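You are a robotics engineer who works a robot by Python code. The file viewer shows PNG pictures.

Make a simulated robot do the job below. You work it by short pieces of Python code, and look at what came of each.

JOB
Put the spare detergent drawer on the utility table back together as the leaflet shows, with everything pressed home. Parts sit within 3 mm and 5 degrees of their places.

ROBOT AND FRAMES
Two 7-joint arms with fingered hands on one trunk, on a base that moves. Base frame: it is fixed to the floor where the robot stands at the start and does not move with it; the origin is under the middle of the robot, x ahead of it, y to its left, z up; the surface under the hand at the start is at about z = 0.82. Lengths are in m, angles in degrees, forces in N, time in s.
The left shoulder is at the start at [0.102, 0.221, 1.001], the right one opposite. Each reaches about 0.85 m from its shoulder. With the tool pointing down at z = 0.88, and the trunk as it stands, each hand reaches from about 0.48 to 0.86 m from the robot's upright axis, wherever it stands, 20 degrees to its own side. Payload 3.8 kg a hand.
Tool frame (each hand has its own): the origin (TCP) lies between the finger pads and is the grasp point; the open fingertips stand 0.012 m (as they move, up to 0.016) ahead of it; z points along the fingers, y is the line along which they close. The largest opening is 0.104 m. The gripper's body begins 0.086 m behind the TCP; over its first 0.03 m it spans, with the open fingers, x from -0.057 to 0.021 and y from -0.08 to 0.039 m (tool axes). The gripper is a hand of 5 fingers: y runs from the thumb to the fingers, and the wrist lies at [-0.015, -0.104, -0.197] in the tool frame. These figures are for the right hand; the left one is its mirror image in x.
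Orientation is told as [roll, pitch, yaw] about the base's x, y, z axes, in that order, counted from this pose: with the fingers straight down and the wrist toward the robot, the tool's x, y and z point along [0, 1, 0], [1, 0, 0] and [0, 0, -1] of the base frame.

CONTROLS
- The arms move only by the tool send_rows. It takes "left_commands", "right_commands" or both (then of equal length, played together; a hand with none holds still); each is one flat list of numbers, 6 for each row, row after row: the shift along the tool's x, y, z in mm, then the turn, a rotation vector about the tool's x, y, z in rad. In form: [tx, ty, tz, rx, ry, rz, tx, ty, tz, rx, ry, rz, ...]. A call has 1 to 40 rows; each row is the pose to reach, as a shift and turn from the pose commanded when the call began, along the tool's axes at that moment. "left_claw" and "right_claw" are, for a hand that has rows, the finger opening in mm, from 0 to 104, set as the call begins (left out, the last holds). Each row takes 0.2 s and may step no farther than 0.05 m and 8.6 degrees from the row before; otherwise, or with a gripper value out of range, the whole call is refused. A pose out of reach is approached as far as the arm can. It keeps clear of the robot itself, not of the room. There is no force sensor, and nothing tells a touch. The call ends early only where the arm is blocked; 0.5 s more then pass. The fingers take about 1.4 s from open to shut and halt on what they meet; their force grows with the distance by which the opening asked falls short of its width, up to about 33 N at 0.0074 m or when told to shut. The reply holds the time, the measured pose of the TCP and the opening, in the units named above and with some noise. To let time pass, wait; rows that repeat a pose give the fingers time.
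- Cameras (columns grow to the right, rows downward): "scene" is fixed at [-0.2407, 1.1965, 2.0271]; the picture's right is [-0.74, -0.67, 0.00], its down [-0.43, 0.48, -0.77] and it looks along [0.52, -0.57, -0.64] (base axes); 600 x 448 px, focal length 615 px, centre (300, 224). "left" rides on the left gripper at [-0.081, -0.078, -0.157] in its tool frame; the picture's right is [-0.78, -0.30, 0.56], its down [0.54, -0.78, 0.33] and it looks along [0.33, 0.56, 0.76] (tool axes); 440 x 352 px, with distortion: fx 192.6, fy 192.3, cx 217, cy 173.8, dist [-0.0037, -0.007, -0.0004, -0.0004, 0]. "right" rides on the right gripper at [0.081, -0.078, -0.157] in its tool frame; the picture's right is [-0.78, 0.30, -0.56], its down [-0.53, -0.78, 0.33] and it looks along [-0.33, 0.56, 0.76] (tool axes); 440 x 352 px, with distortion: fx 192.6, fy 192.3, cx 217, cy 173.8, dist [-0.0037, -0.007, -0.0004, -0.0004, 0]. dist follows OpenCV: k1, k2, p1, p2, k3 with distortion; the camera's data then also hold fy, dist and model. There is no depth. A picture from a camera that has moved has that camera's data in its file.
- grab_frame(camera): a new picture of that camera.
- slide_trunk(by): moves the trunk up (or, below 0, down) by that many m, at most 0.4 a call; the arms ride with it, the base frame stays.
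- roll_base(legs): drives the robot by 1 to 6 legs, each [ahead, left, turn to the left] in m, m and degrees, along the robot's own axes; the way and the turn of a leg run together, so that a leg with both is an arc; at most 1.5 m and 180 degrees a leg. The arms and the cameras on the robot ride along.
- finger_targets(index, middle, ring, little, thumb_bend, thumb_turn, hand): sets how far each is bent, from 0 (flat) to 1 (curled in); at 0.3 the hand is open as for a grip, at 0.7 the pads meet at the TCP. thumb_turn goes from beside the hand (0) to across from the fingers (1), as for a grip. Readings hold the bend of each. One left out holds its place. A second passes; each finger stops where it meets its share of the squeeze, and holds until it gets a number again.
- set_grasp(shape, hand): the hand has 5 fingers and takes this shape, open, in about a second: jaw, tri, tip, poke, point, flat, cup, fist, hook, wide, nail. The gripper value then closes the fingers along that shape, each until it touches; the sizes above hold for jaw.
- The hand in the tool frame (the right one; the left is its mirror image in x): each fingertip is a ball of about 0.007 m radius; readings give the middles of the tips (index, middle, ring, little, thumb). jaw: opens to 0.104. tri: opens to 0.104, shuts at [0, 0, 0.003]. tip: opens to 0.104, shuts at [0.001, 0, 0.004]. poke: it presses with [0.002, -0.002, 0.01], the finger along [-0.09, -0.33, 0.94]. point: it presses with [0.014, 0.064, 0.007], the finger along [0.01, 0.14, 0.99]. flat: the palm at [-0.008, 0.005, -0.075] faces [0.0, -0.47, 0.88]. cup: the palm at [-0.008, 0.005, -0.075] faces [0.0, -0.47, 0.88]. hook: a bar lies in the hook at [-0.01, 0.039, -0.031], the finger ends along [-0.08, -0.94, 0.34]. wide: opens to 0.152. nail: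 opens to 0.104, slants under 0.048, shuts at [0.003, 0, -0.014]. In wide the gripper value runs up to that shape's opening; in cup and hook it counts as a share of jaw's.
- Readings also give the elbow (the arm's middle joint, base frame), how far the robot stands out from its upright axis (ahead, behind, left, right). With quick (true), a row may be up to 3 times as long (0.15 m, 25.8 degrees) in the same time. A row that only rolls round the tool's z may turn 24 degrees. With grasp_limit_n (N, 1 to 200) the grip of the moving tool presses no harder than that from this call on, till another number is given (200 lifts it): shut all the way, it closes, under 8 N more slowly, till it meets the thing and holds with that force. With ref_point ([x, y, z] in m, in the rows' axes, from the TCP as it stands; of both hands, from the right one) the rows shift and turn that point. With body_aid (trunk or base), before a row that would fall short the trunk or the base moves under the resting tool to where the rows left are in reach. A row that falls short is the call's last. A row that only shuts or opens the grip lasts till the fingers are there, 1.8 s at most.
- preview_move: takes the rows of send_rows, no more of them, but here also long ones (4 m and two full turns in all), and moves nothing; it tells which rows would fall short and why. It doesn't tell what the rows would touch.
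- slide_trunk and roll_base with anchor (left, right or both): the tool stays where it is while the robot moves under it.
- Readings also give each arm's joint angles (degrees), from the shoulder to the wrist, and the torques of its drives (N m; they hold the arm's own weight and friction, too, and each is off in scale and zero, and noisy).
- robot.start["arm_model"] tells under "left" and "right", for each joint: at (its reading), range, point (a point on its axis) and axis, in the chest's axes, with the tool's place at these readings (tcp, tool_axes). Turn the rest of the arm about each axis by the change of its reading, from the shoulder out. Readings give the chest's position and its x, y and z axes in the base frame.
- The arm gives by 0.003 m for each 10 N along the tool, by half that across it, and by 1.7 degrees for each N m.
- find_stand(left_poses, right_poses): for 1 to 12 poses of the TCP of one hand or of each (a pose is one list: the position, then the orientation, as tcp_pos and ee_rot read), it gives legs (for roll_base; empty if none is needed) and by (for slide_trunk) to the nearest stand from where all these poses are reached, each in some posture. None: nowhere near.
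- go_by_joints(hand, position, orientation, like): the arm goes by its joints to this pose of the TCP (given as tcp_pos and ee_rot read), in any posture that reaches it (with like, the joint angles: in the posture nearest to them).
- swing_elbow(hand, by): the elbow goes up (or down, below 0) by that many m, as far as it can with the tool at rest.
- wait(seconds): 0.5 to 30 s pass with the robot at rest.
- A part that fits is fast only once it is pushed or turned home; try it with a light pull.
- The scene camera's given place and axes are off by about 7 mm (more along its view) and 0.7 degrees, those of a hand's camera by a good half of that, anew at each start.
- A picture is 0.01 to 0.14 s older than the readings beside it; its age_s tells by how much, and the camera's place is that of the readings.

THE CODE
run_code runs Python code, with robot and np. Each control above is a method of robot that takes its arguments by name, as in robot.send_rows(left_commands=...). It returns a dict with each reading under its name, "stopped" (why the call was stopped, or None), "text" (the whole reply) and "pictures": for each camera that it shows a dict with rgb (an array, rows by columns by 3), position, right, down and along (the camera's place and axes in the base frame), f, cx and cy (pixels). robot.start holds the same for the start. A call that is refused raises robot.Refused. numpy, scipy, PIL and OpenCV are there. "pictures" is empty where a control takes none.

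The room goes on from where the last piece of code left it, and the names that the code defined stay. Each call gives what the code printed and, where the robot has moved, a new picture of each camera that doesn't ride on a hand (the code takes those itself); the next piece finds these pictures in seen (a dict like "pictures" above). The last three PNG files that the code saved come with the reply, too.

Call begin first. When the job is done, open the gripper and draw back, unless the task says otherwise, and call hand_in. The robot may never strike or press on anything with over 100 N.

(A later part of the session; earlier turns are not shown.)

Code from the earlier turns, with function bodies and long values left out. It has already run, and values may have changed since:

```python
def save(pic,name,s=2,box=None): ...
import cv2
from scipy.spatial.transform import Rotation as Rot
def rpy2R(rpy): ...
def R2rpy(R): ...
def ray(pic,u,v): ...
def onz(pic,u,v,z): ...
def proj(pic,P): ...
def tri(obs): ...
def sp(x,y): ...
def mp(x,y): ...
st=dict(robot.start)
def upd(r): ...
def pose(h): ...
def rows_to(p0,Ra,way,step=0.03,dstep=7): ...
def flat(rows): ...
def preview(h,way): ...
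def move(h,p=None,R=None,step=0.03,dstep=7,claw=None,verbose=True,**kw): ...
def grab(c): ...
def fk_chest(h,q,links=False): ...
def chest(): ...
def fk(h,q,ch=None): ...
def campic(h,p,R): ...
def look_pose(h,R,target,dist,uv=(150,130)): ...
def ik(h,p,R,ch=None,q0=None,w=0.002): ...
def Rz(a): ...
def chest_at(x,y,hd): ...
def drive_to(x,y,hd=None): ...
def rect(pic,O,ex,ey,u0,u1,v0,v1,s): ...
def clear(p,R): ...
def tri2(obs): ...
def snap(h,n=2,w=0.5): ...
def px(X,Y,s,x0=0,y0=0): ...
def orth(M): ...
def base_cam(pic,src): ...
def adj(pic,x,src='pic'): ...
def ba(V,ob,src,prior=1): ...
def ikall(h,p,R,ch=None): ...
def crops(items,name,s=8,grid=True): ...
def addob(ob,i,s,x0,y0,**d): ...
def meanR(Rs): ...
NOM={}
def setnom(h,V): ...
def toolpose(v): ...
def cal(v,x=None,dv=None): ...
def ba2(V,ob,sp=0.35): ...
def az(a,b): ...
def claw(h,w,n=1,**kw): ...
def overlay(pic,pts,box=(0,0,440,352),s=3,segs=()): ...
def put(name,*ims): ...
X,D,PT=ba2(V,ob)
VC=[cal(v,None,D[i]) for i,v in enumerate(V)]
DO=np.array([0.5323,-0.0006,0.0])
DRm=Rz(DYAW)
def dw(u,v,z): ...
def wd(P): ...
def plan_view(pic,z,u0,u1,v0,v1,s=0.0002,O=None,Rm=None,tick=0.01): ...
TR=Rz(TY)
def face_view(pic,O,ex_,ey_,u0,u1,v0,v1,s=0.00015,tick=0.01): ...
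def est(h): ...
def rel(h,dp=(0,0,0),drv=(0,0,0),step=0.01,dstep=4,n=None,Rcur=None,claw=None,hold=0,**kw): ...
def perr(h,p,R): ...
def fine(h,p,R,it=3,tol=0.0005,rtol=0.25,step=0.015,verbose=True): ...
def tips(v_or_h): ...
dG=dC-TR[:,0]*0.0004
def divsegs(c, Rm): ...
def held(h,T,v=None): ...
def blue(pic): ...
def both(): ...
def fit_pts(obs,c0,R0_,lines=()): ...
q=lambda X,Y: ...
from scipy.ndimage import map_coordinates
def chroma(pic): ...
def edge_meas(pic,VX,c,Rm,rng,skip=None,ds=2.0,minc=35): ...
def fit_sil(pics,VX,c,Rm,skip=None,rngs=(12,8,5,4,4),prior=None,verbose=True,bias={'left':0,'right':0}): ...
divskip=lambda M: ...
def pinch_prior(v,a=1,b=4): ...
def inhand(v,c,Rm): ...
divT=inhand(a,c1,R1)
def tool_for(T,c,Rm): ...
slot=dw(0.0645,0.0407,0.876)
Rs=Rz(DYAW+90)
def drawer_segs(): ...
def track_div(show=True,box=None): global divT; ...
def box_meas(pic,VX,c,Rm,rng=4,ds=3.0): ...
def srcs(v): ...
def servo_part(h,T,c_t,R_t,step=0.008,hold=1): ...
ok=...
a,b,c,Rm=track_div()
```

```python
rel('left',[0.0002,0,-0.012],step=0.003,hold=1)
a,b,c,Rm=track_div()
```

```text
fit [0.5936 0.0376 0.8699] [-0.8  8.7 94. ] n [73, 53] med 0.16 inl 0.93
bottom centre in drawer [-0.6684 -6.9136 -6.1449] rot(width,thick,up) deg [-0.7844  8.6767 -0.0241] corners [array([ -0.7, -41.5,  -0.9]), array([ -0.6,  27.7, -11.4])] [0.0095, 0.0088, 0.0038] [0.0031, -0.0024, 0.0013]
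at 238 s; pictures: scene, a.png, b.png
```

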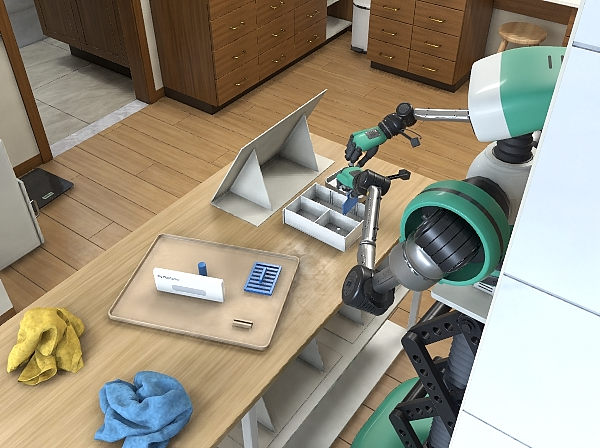

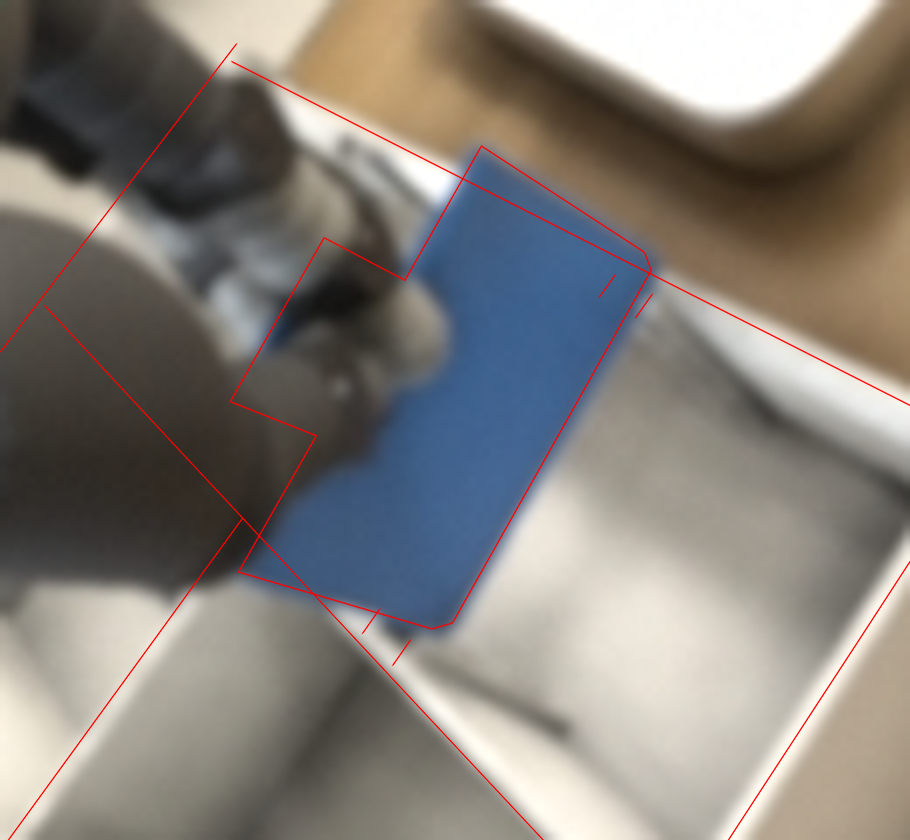

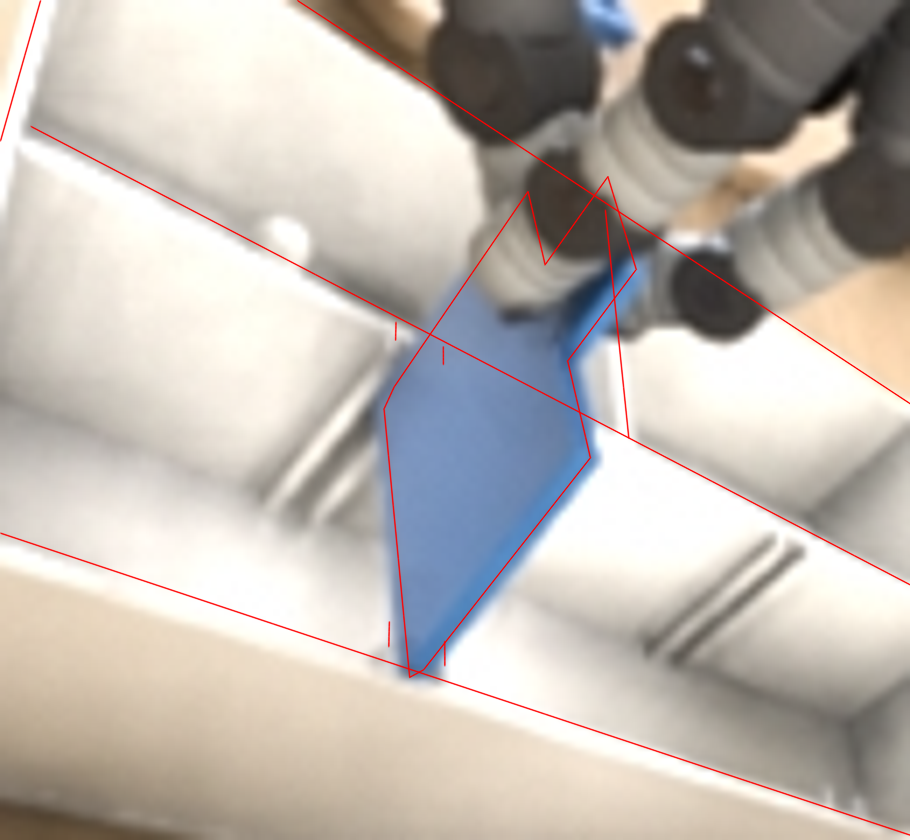

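```python
rel('left',[0,0,0.022],step=0.005,hold=1)
a,b,c,Rm=track_div(False)
put('a.png',plan_view(a,0.875,-0.01,0.10,-0.015,0.095,0.00016),plan_view(b,0.875,-0.01,0.10,-0.015,0.095,0.00016))
put('b.png',plan_view(a,0.875,-0.01,0.23,-0.015,0.175,0.00036),plan_view(b,0.875,-0.01,0.23,-0.015,0.175,0.00036))
```

```text
fit [0.5933 0.0446 0.8899] [-0.8  0.8 92.6] n [64, 54] med 0.14 inl 1.0
bottom centre in drawer [-0.4424  0.0684 13.8721] rot(width,thick,up) deg [-0.7742  0.781  -1.4294] corners [array([ -1.3, -34.9,  14.3]), array([ 0.4, 35.1, 13.4])] [0.0095, 0.0088, 0.0038] [0.0031, -0.0024, 0.0013]
at 240 s; pictures: scene, a.png, b.png
```

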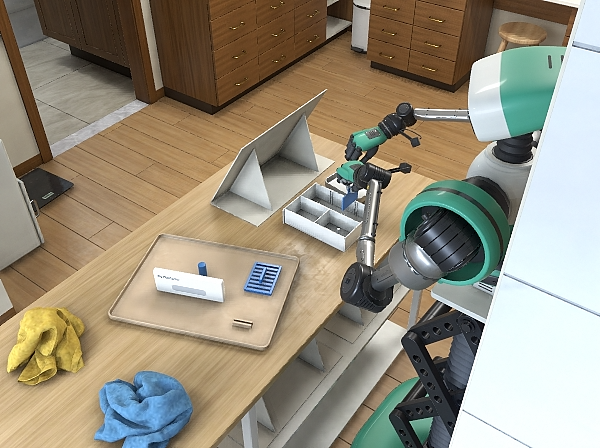

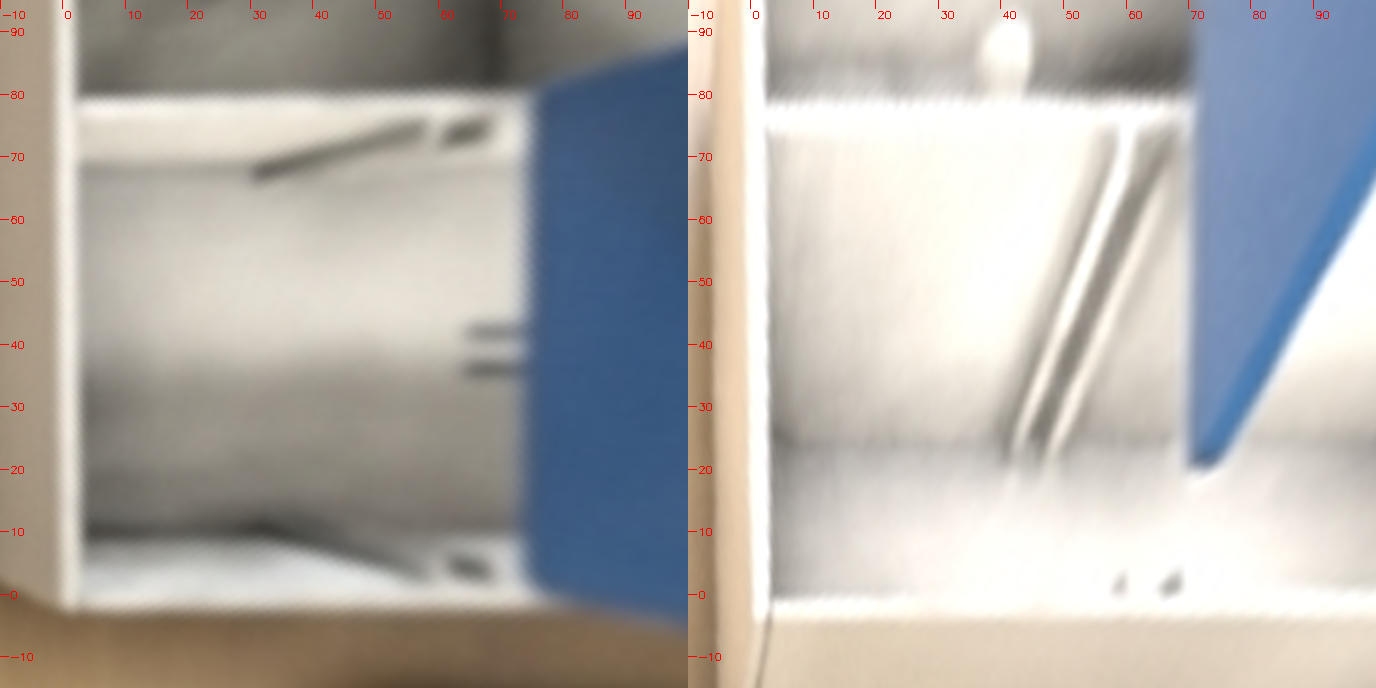

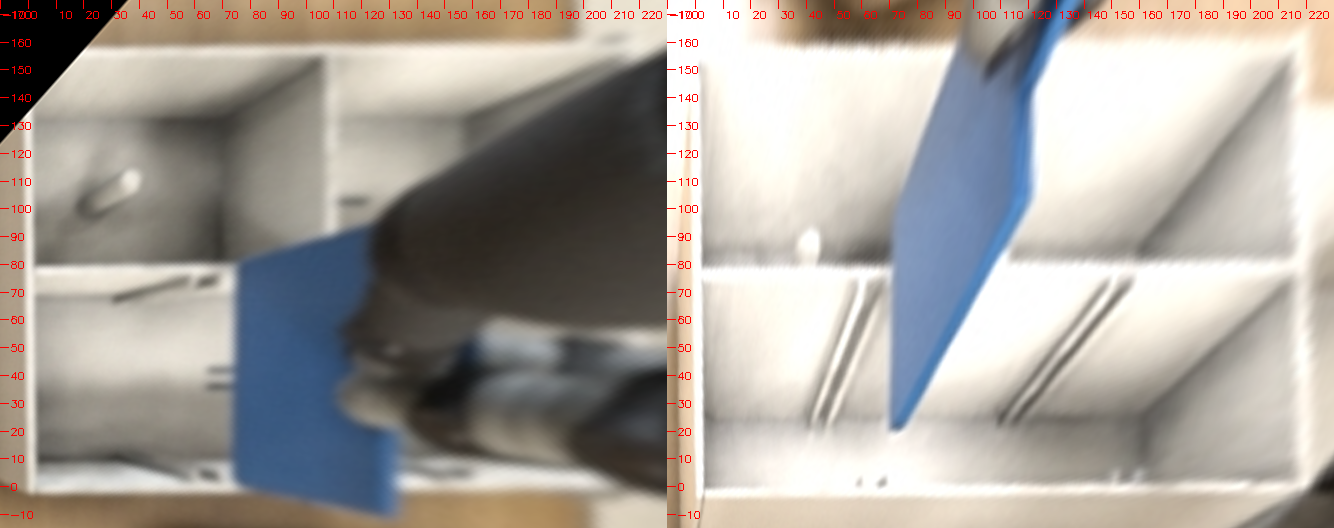

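```python
print(wd(a['position']),wd(b['position']))
def prof(pic,P0,P1,n=400,wid=None,chan='g'):
    T=np.linspace(0,1,n)[:,None]; acc=[]
    img=pic['rgb'].astype(np.float32).mean(2) if chan=='g' else chroma(pic)
    for w in (wid if wid is not None else [np.zeros(3)]):
        uv=proj(pic,P0+w+(P1-P0)*T); acc.append(map_coordinates(img,[uv[:,1],uv[:,0]],order=3))
    return np.mean(acc,0)
import matplotlib; matplotlib.use('Agg'); import matplotlib.pyplot as plt
fig,ax=plt.subplots(3,1,figsize=(13,11))
vs=np.linspace(-10,90,400)
W_=[DRm@[u,0,0] for u in np.linspace(-0.004,0.004,7)]
ax[0].plot(vs,prof(a,dw(0.012,-.01,.8745),dw(0.012,.09,.8745),wid=W_),label='L g');ax[0].plot(vs,prof(b,dw(0.02,-.01,.8745),dw(0.02,.09,.8745),wid=W_),label='R g')
ax[0].plot(vs,prof(VC[1],dw(0.025,-.01,.8745),dw(0.025,.09,.8745),wid=W_),label='old top view')
ax[0].legend()
ws=np.linspace(-45,45,400)
for hgt in(0.002,0.006,0.012,0.02):
    ax[1].plot(ws,prof(a,c+Rm@[-.045,-.0,hgt],c+Rm@[.045,-.0,hgt],chan='c'),label=str(hgt))
    ax[2].plot(ws,prof(VC[7],np.r_[dG[:2],0.826]+TR@[-.045,-.0015,hgt],np.r_[dG[:2],0.826]+TR@[.045,-.0015,hgt],chan='c'),label=str(hgt))
ax[1].legend()
for x in ax: x.grid(which='both'); x.minorticks_on()
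plt.tight_layout();plt.savefig('a.png',dpi=90)
```

```text
[-0.0877  0.0393  1.0831] [-0.0208 -0.1416  1.0373]
Traceback (most recent call last):
  File "code67", line 9, in <module>
    import matplotlib; matplotlib.use('Agg'); import matplotlib.pyplot as plt
    ^^^^^^^^^^^^^^^^^
ModuleNotFoundError: No module named 'matplotlib'
at 240 s; pictures: none, as the robot has not moved
```

```python
def plot(xs,ys,labels=None,W=1300,Hh=330,dx=5):
    im=np.full((Hh,W,3),255,np.uint8); lo=min(map(np.min,ys));hi=max(map(np.max,ys))
    fx=lambda x:(x-xs[0])/(xs[-1]-xs[0])*(W-1); fy=lambda y:Hh-20-(y-lo)/(hi-lo)*(Hh-30)
    for x in np.arange(np.ceil(xs[0]),xs[-1]):
        big=x%dx==0; cv2.line(im,(int(fx(x)),0),(int(fx(x)),Hh-15),(170,170,170) if big else (235,235,235),1)
        if big: cv2.putText(im,'%d'%x,(int(fx(x))-6,Hh-3),0,0.4,(0,0,0))
    cols=[(220,0,0),(0,140,0),(0,0,220),(200,120,0),(150,0,150),(0,150,150)]
    for i,y in enumerate(ys):
        cv2.polylines(im,[np.round(np.stack([fx(xs),fy(y)],1)*16).astype(np.int32)],False,cols[i],1,cv2.LINE_AA,4)
        if labels: cv2.putText(im,labels[i],(W//2-40,20+15*i),0,0.45,cols[i])
    return im
vs=np.linspace(-10,90,400); W_=[DRm@[u,0,0] for u in np.linspace(-0.004,0.004,7)]
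p1=plot(vs,[prof(a,dw(0.012,-.01,.8745),dw(0.012,.09,.8745),wid=W_),prof(b,dw(0.02,-.01,.8745),dw(0.02,.09,.8745),wid=W_),prof(VC[1],dw(0.025,-.01,.8745),dw(0.025,.09,.8745),wid=W_)],['L','R','old top'])
ws=np.linspace(-45,45,400); hs=(0.002,0.006,0.012,0.02)
p2=plot(ws,[prof(a,c+Rm@[-.045,-.0,h_],c+Rm@[.045,-.0,h_],chan='c') for h_ in hs],list(map(str,hs)))
p3=plot(ws,[prof(VC[7],np.r_[dG[:2],0.826]+TR@[-.045,-.0015,h_],np.r_[dG[:2],0.826]+TR@[.045,-.0015,h_],chan='c') for h_ in hs])
put('a.png',np.vstack([p1,p2,p3]))
```

```text
at 240 s; pictures: a.png
```

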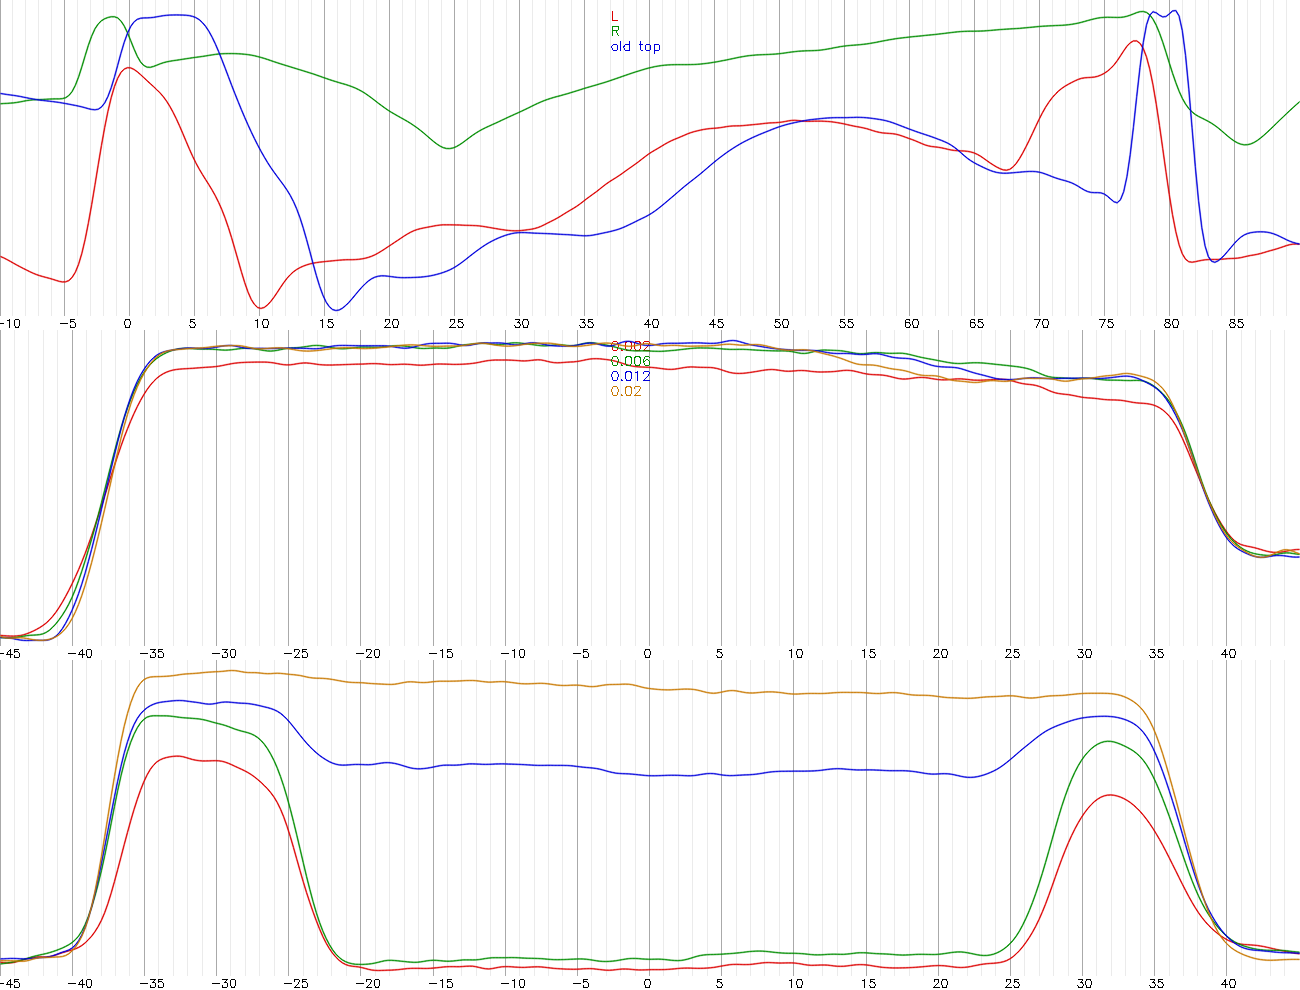

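```python
DO=DO+DRm@[0,-0.0021,0]
slot=dw(0.0645,0.0407,0.876)
def div_target(theta,low_v,low_z):
    """low (+v) full-width corner at low_v (from bay centre), low_z (from rim 0.874)"""
    Rt=Rs@Rot.from_rotvec([0,np.radians(theta),0]).as_matrix()
    return dw(0.0645,0.0407+low_v,0.874+low_z)-Rt@[0.037,0,0],Rt
def rep(c,Rm):
    cs=np.array([(wd(c+Rm@[s_*.037,0,0])-[0.0645,0.0407,0.874])*1000 for s_ in(-1,1)]); print('   corners',cs.round(1).tolist()); return cs
ct,Rt=div_target(5,0.035,0.003); rep(ct,Rt)
servo_part('left',divT,ct+[0,0,0.003],Rt)
a,b,c,Rm=track_div(False);rep(c,Rm)
servo_part('left',divT,ct,Rt)
a,b,c,Rm=track_div();rep(c,Rm)
```

```text
corners [[-0.0, -38.7, 9.4], [-0.0, 35.0, 3.0]]
fit [0.5951 0.0403 0.8828] [-0.3  5.  94.2] n [64, 56] med 0.16 inl 0.98
bottom centre in drawer [ 1.0702 -2.2908  6.8425] rot(width,thick,up) deg [-0.2851  5.0267  0.1071] corners [array([  1.1, -37.2,   9.9]), array([ 1. , 32.6,  3.8])] [0.0095, 0.0088, 0.0038] [0.0031, -0.0024, 0.0013]
   corners [[1.1, -39.1, 12.1], [1.0, 34.6, 5.6]]
fit [0.5946 0.0411 0.8806] [-0.1  5.1 94.2] n [64, 56] med 0.13 inl 0.98
bottom centre in drawer [ 0.6259 -1.4016  4.5543] rot(width,thick,up) deg [-0.1102  5.0585  0.1158] corners [array([  0.7, -36.3,   7.6]), array([ 0.6, 33.5,  1.5])] [0.0095, 0.0088, 0.0038] [0.0031, -0.0024, 0.0013]
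   corners [[0.7, -38.3, 9.8], [0.6, 35.5, 3.3]]
at 242 s; pictures: scene, a.png, b.png
```

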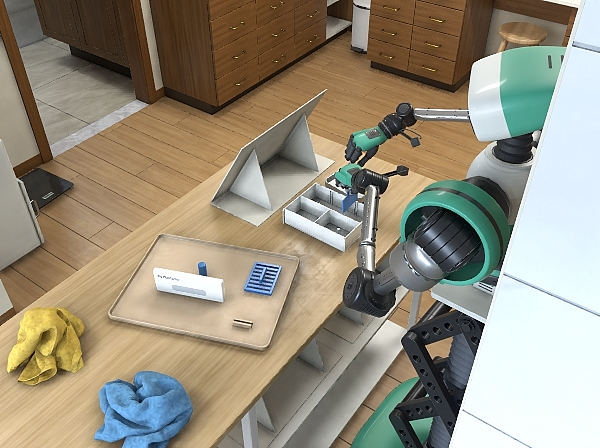

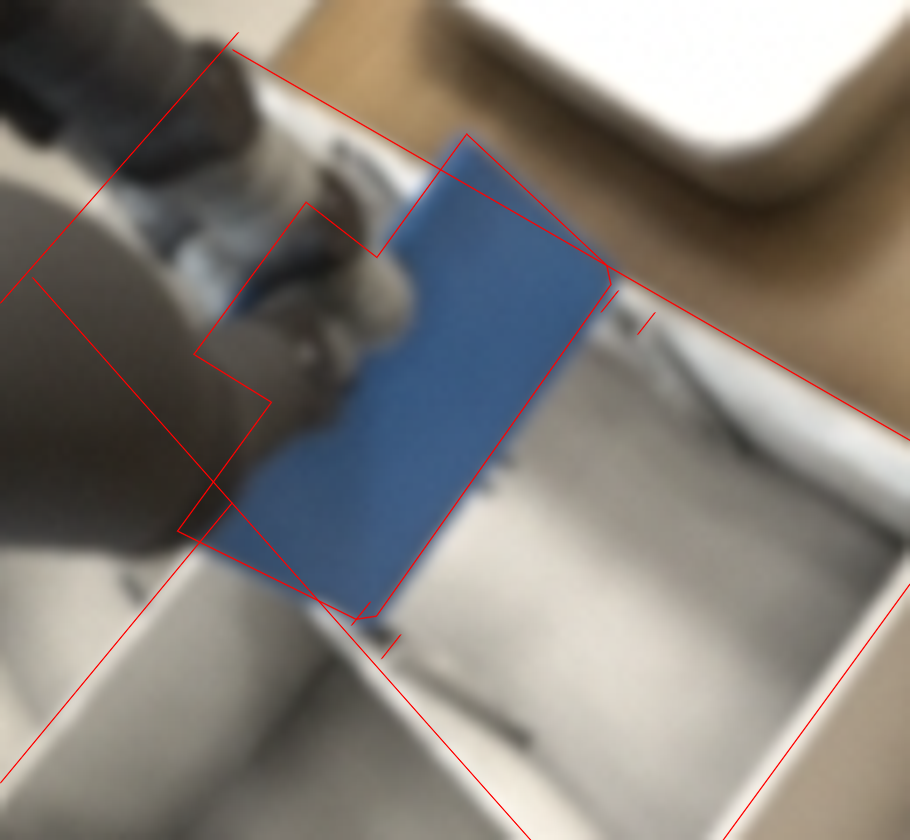

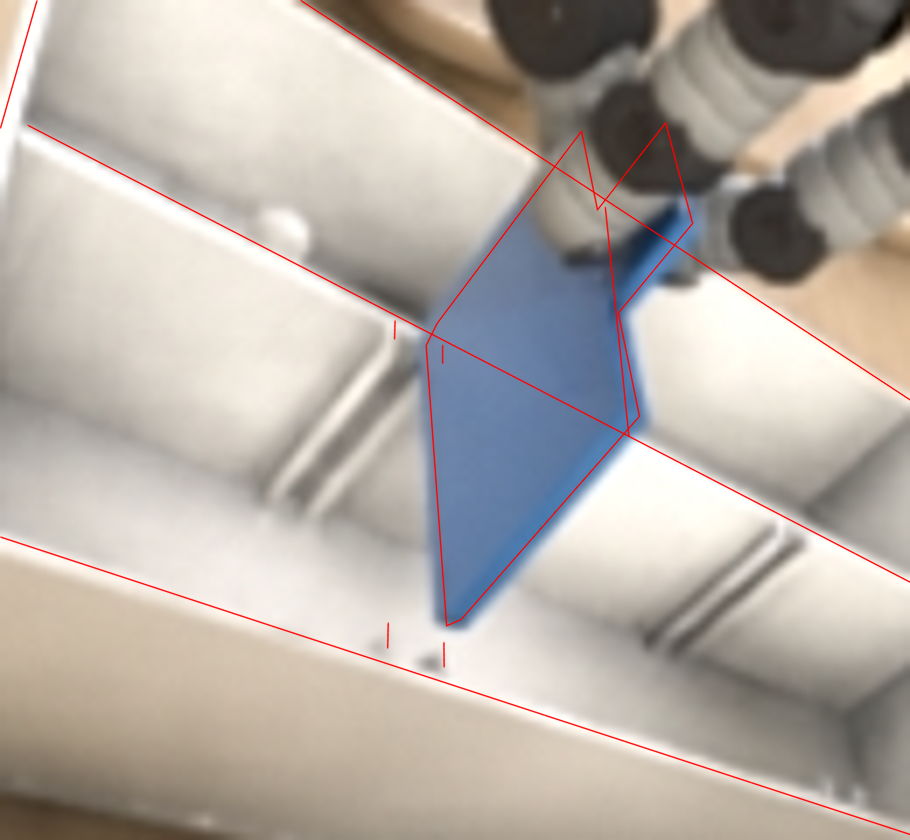

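```python
rel('left',DRm@[-0.0004,0,-0.0065],step=0.003,hold=1)
a,b,c,Rm=track_div(False);cs=rep(c,Rm)
if cs[1,2]<-1.5:
    rel('left',DRm@[0,(38.6-cs[1,1])/1000,0],step=0.0015,hold=1)
a,b,c,Rm=track_div();cs=rep(c,Rm)
```

```text
fit [0.5938 0.0418 0.8737] [-0.1  4.9 94.1] n [64, 54] med 0.18 inl 0.98
bottom centre in drawer [-0.1811 -0.6229 -2.305 ] rot(width,thick,up) deg [-0.114   4.941   0.0447] corners [array([ -0.2, -35.5,   0.7]), array([-0.2, 34.2, -5.3])] [0.0095, 0.0088, 0.0038] [0.0031, -0.0024, 0.0013]
   corners [[-0.2, -37.5, 2.9], [-0.2, 36.2, -3.5]]
fit [0.5933 0.0425 0.8734] [-0.6  5.  94. ] n [64, 53] med 0.17 inl 1.0
bottom centre in drawer [-0.5821  0.06   -2.5652] rot(width,thick,up) deg [-0.5677  4.9561 -0.0418] corners [array([ -0.6, -34.8,   0.5]), array([-0.5, 34.9, -5.6])] [0.0095, 0.0088, 0.0038] [0.0031, -0.0024, 0.0013]
   corners [[-0.6, -36.8, 2.6], [-0.5, 36.9, -3.8]]
at 245 s; pictures: scene, a.png, b.png
```

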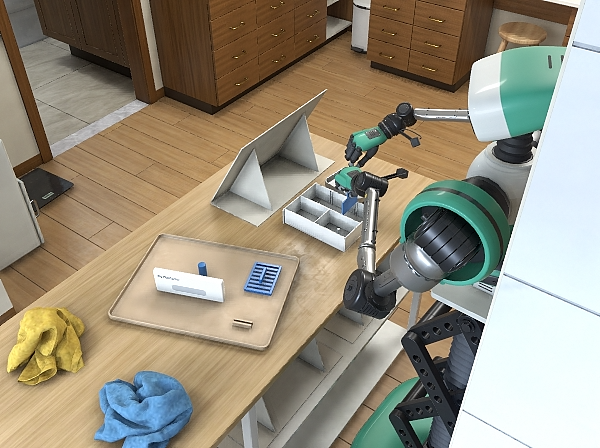

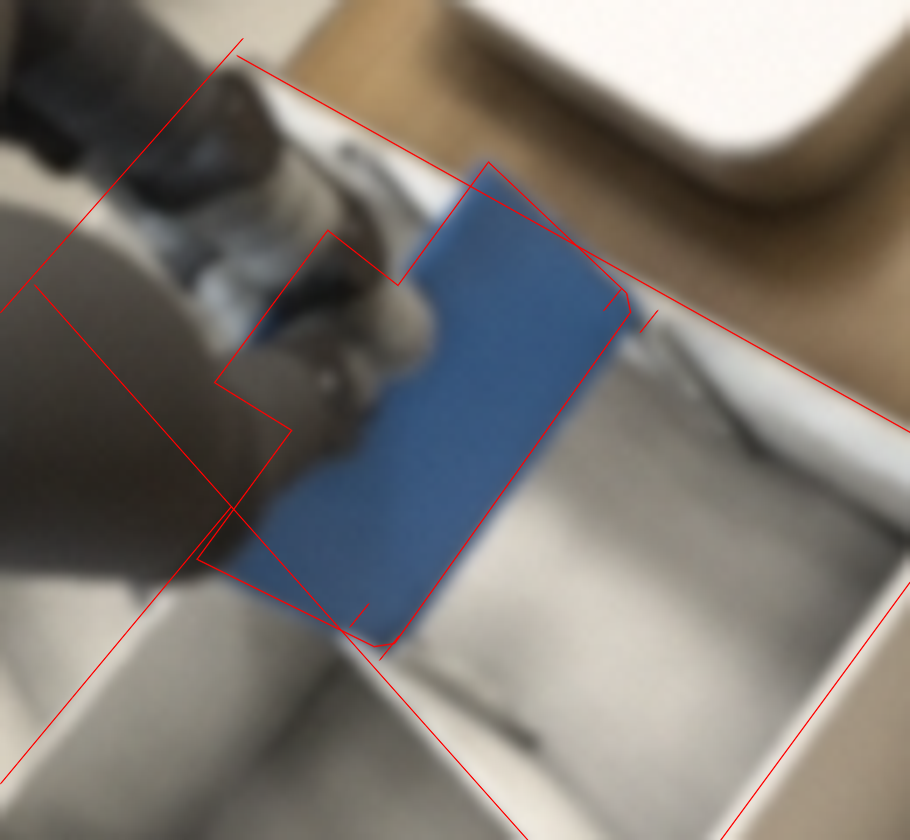

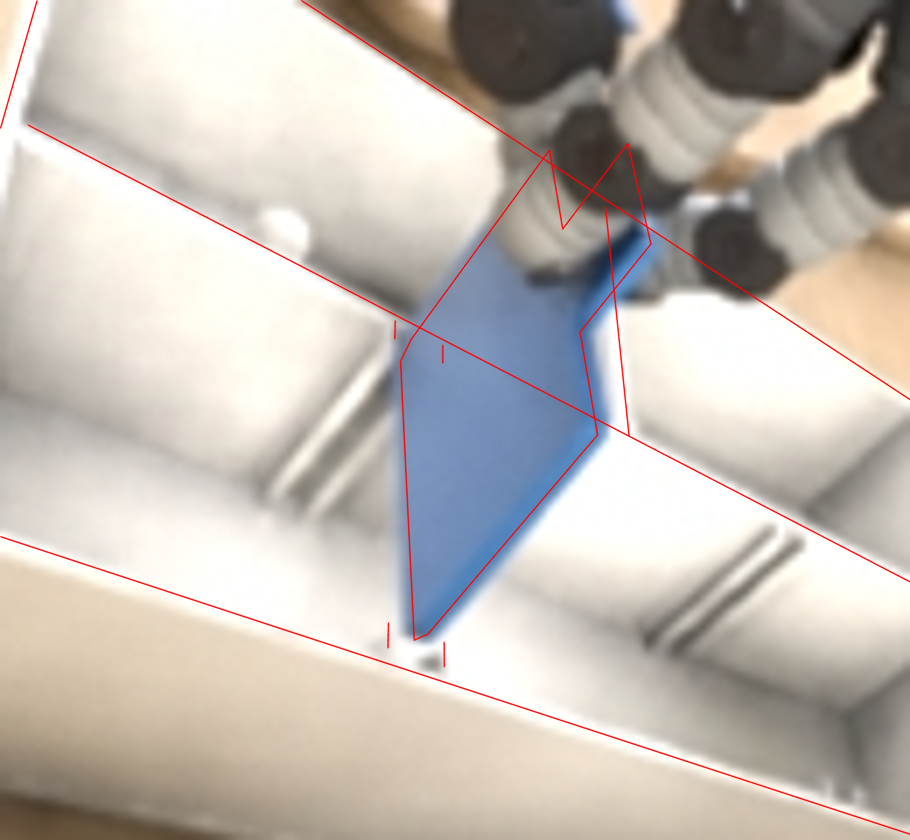

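```python
rel('left',DRm@[0.0002,0.0015,-0.001],step=0.001,hold=1)
a,b,c,Rm=track_div(False);cs=rep(c,Rm)
rel('left',DRm@[0,0.0004,-0.007],step=0.002,hold=1)
a,b,c,Rm=track_div();cs=rep(c,Rm)
```

```text
fit [0.5935 0.0427 0.8724] [-0.8  6.9 94. ] n [64, 52] med 0.16 inl 0.9
bottom centre in drawer [-0.3776  0.2594 -3.5915] rot(width,thick,up) deg [-0.8017  6.8545 -0.0195] corners [array([ -0.4, -34.5,   0.6]), array([-0.3, 35. , -7.8])] [0.0095, 0.0088, 0.0038] [0.0031, -0.0024, 0.0013]
   corners [[-0.4, -36.5, 2.8], [-0.3, 37.0, -6.0]]
fit [0.5945 0.0416 0.8659] [-1.6  9.  94.7] n [63, 51] med 0.16 inl 0.94
bottom centre in drawer [  0.5815  -0.8666 -10.117 ] rot(width,thick,up) deg [-1.642   8.9715  0.7472] corners [array([  1. , -35.4,  -4.7]), array([  0.2,  33.7, -15.6])] [0.0095, 0.0088, 0.0038] [0.0031, -0.0024, 0.0013]
   corners [[1.0, -37.4, -2.3], [0.2, 35.7, -13.9]]
at 248 s; pictures: scene, a.png, b.png
```

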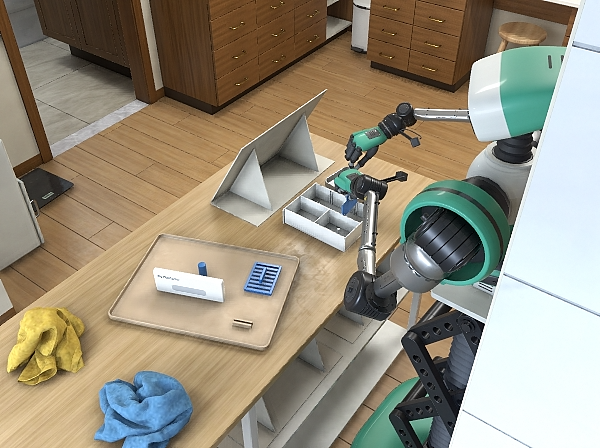

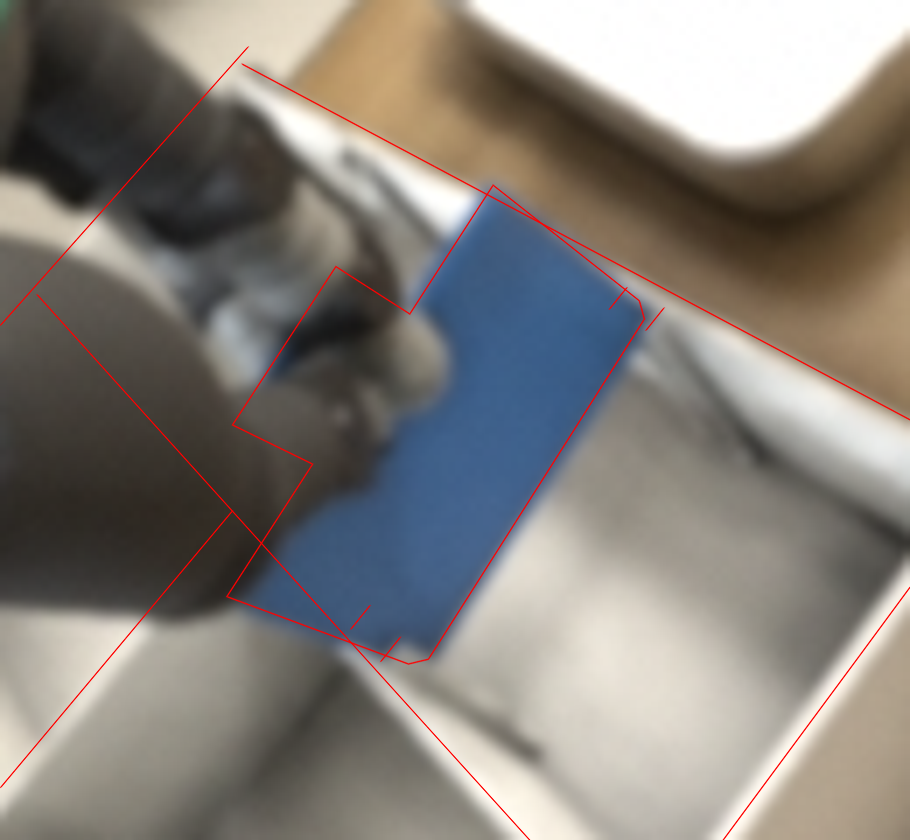

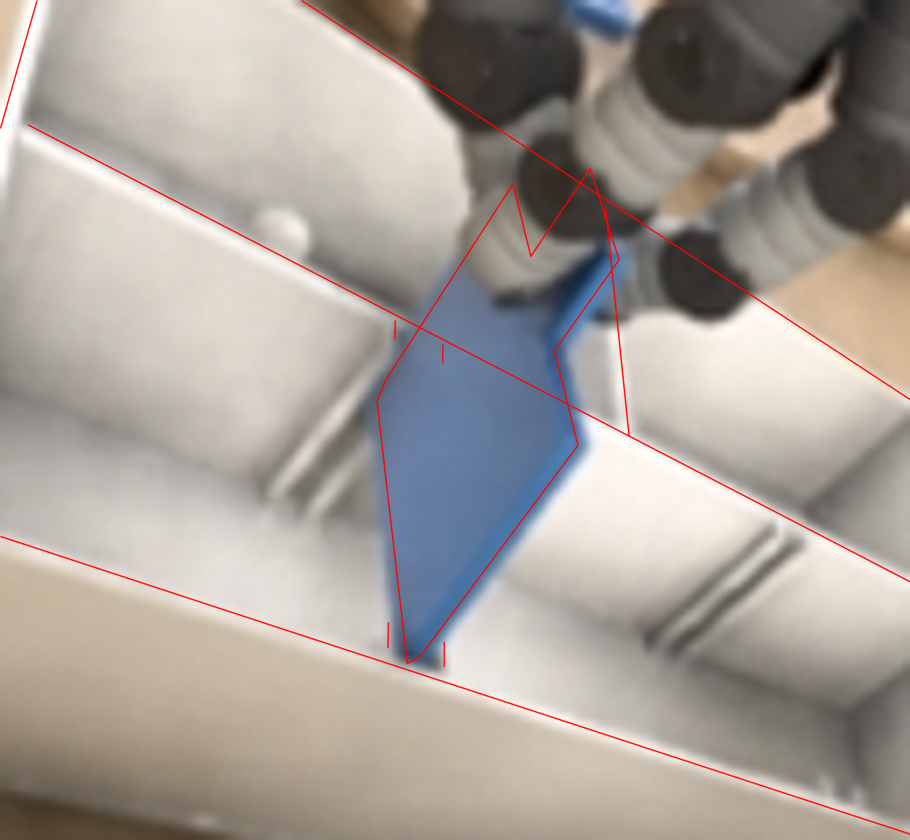

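```python
def pinch_pt(h='left',i=1,j=4):
    p,R=est(h);t=np.array(st[h+'_fingertips']); return p+R@(t[i]+t[j])/2
gp=Rm.T@(pinch_pt()-c); print('pinch in plate',gp)
def goto_pinch(ct,Rt,dth):
    d=ct+Rt@gp-pinch_pt(); print('pinch move',DRm.T@d*1000)
    rel('left',d,Rs@[0,np.radians(dth),0],step=0.002,dstep=1,hold=1)
ct,Rt=div_target(4.5,0.0362,-0.0142); goto_pinch(ct,Rt,-2.5)
a,b,c,Rm=track_div();cs=rep(c,Rm)
```

```text
pinch in plate [0.0018 0.0009 0.06  ]
pinch move [ 1.2107 -4.4257 -2.4432]
fit [0.5947 0.0424 0.8635] [-0.2  3.3 94.6] n [64, 49] med 0.18 inl 0.89
bottom centre in drawer [  0.8245  -0.1326 -12.4808] rot(width,thick,up) deg [-0.2113  3.3292  0.5803] corners [array([  1.2, -35.1, -10.4]), array([  0.5,  34.8, -14.5])] [0.0095, 0.0088, 0.0038] [0.0031, -0.0024, 0.0013]
   corners [[1.2, -37.1, -8.3], [0.5, 36.8, -12.6]]
at 249 s; pictures: scene, a.png, b.png
```

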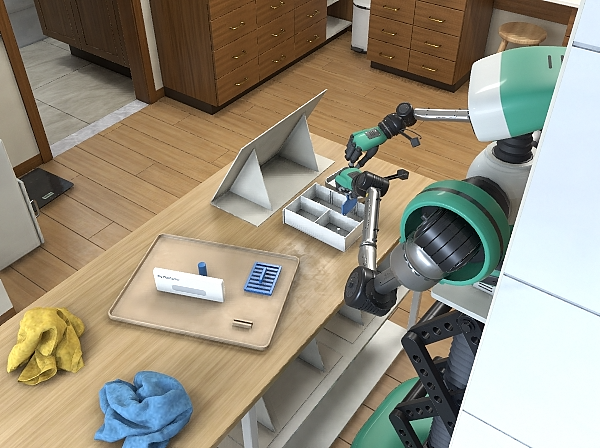

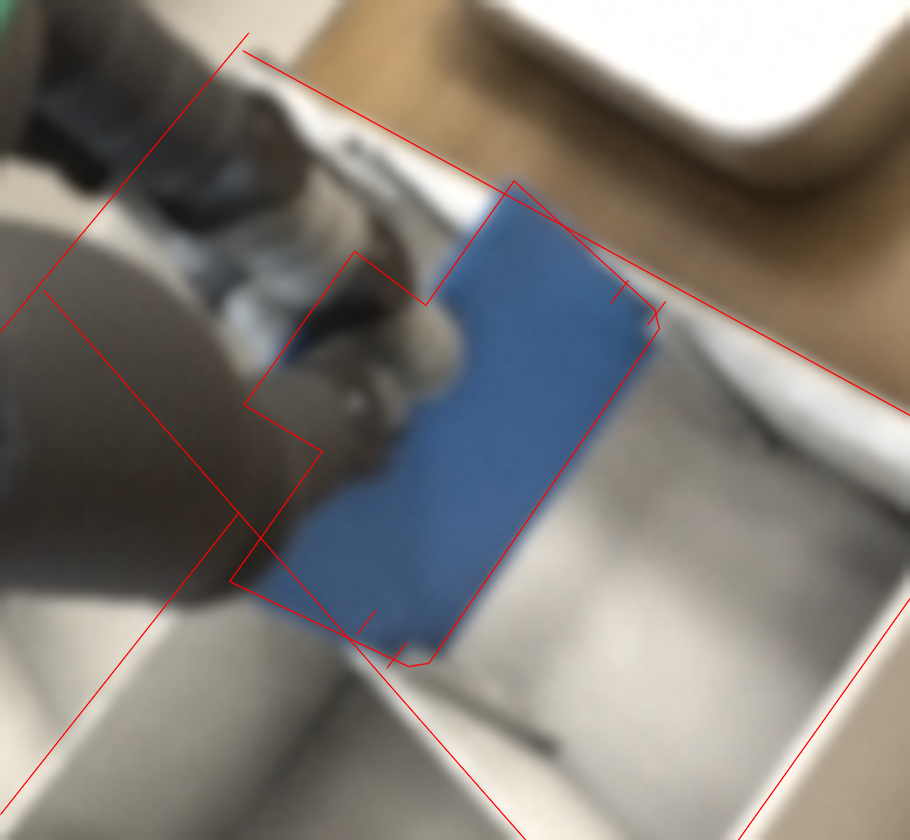

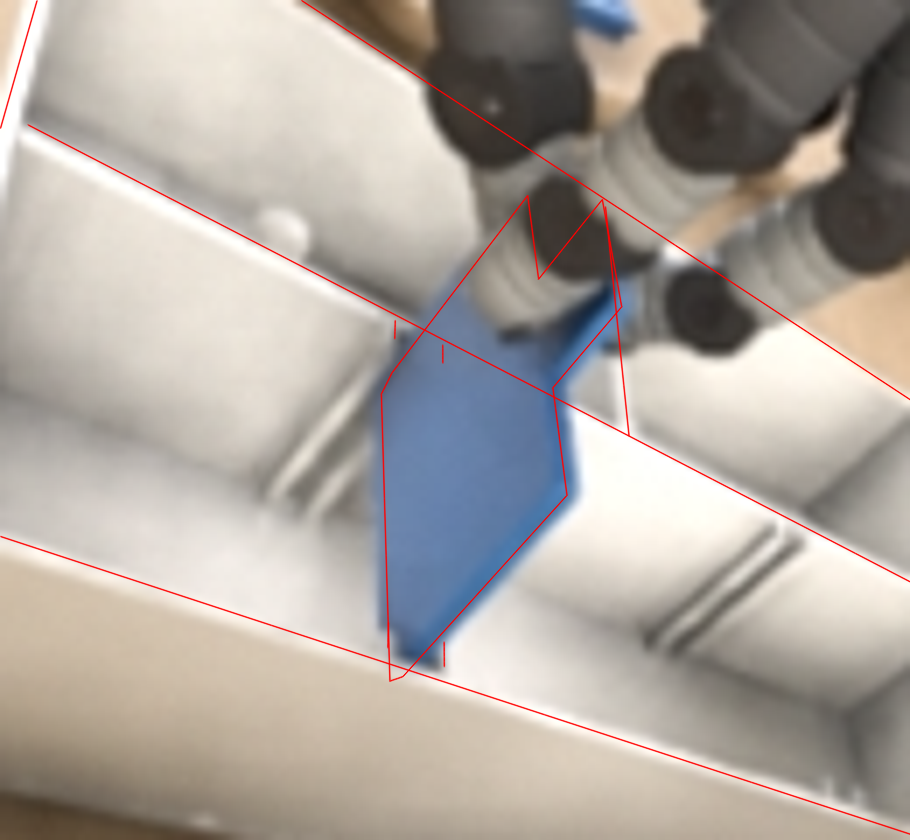

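```python
gp=Rm.T@(pinch_pt()-c); print(gp)
ct,Rt=div_target(0,0.037,-0.02); ct=ct+DRm@[0.0005,0,0]; goto_pinch(ct,Rt,-2.5)
a,b,c,Rm=track_div(False);cs=rep(c,Rm)
ct,Rt=div_target(0,0.037,-0.038); ct=ct+DRm@[0.0005,0,0]; goto_pinch(ct,Rt,0)
a,b,c,Rm=track_div();cs=rep(c,Rm)
```

```text
[0.0019 0.0009 0.0599]
pinch move [-0.0675 -3.3323 -9.3063]
fit [0.5949 0.0426 0.853 ] [ 0.  -0.2 94.3] n [54, 35] med 0.13 inl 0.94
bottom centre in drawer [  1.0427   0.0375 -23.0222] rot(width,thick,up) deg [ 0.0111 -0.1641  0.2104] corners [array([  1.2, -35. , -23.1]), array([  0.9,  35. , -22.9])] [0.0095, 0.0088, 0.0038] [0.0031, -0.0024, 0.0013]
   corners [[1.2, -37.0, -21.1], [0.9, 37.0, -20.9]]
pinch move [  0.2953   0.2911 -17.6488]
fit [0.5977 0.0378 0.8335] [-2.7  7.2 94.2] n [57, 21] med 0.46 inl 0.64
bottom centre in drawer [  3.4189  -4.9173 -42.4517] rot(width,thick,up) deg [-2.6618  7.2392  0.3264] corners [array([  3.5, -39.6, -38. ]), array([  3.3,  29.8, -46.9])] [0.0095, 0.0088, 0.0038] [0.0031, -0.0024, 0.0013]
   corners [[3.5, -41.6, -35.8], [3.3, 31.8, -45.1]]
at 254 s; pictures: scene, a.png, b.png
```

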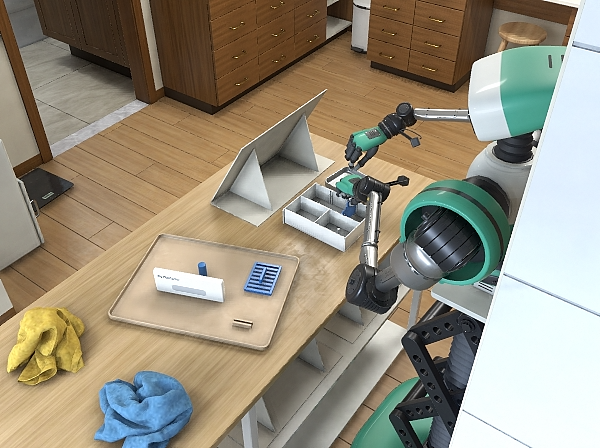

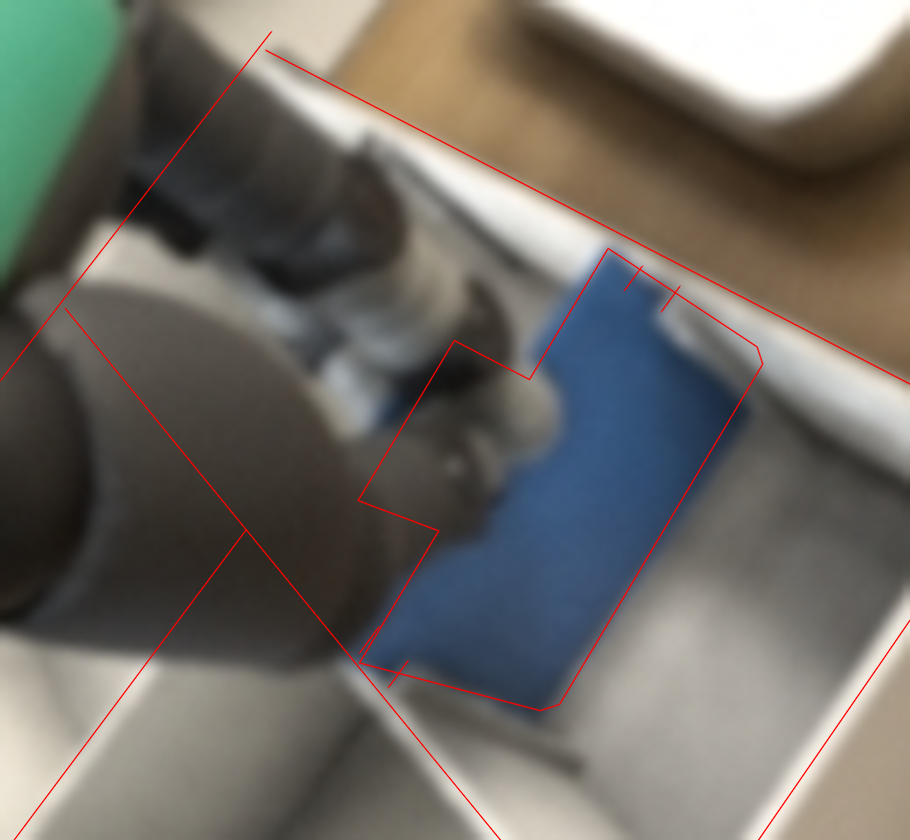

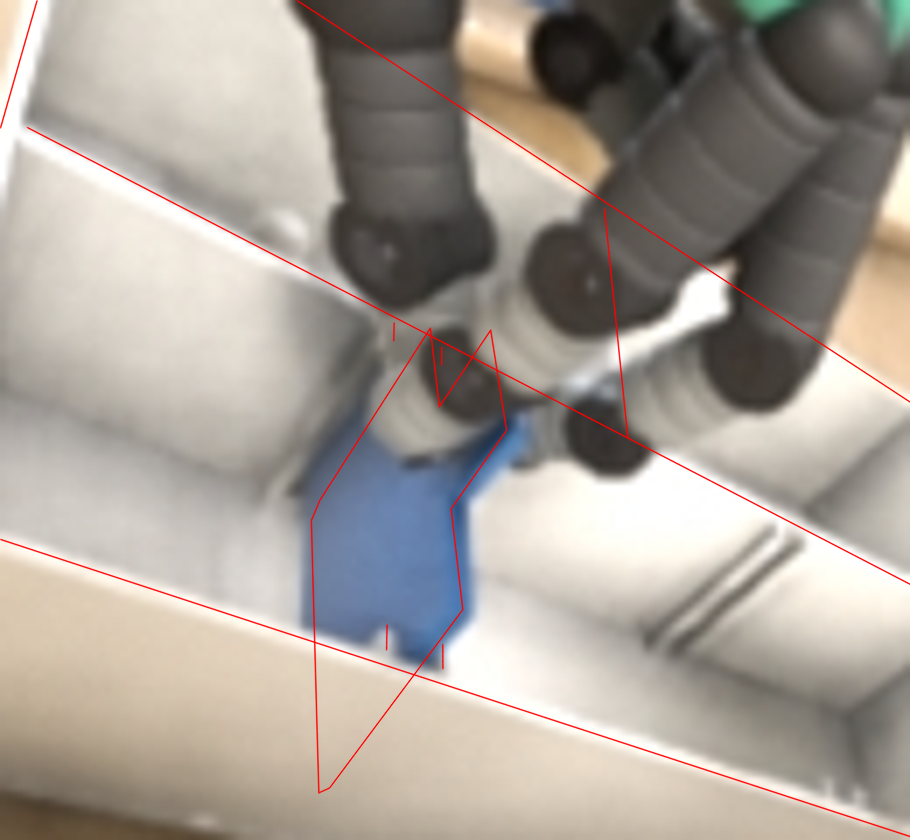

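```python
print(pinch_pt())
rel('left',[0,0,-0.012],step=0.002,hold=2)
upd(robot.wait(seconds=0.5)); print(pinch_pt(),st['left_fingertips'])
a,b=both()
dseat=(dw(0.0648,0.0407,0.8255),Rs)
ims=[overlay(v,{},(lambda u:(max(u[0]-55,0),u[1]-55,u[0]+55,u[1]+55))(proj(v,slot)[0].astype(int)),6,divsegs(*dseat)) for v in(a,b)]
put('a.png',*ims)
```

```text
[0.5939 0.0451 0.8967]
[0.5934 0.0453 0.8834] [[-0.0072, -0.0017, 0.0032], [0.0095, 0.0088, 0.0038], [0.0249, -0.0041, -0.0662], [0.0371, -0.005, -0.0715], [0.0031, -0.0024, 0.0013]]
at 256 s; pictures: scene, a.png
```

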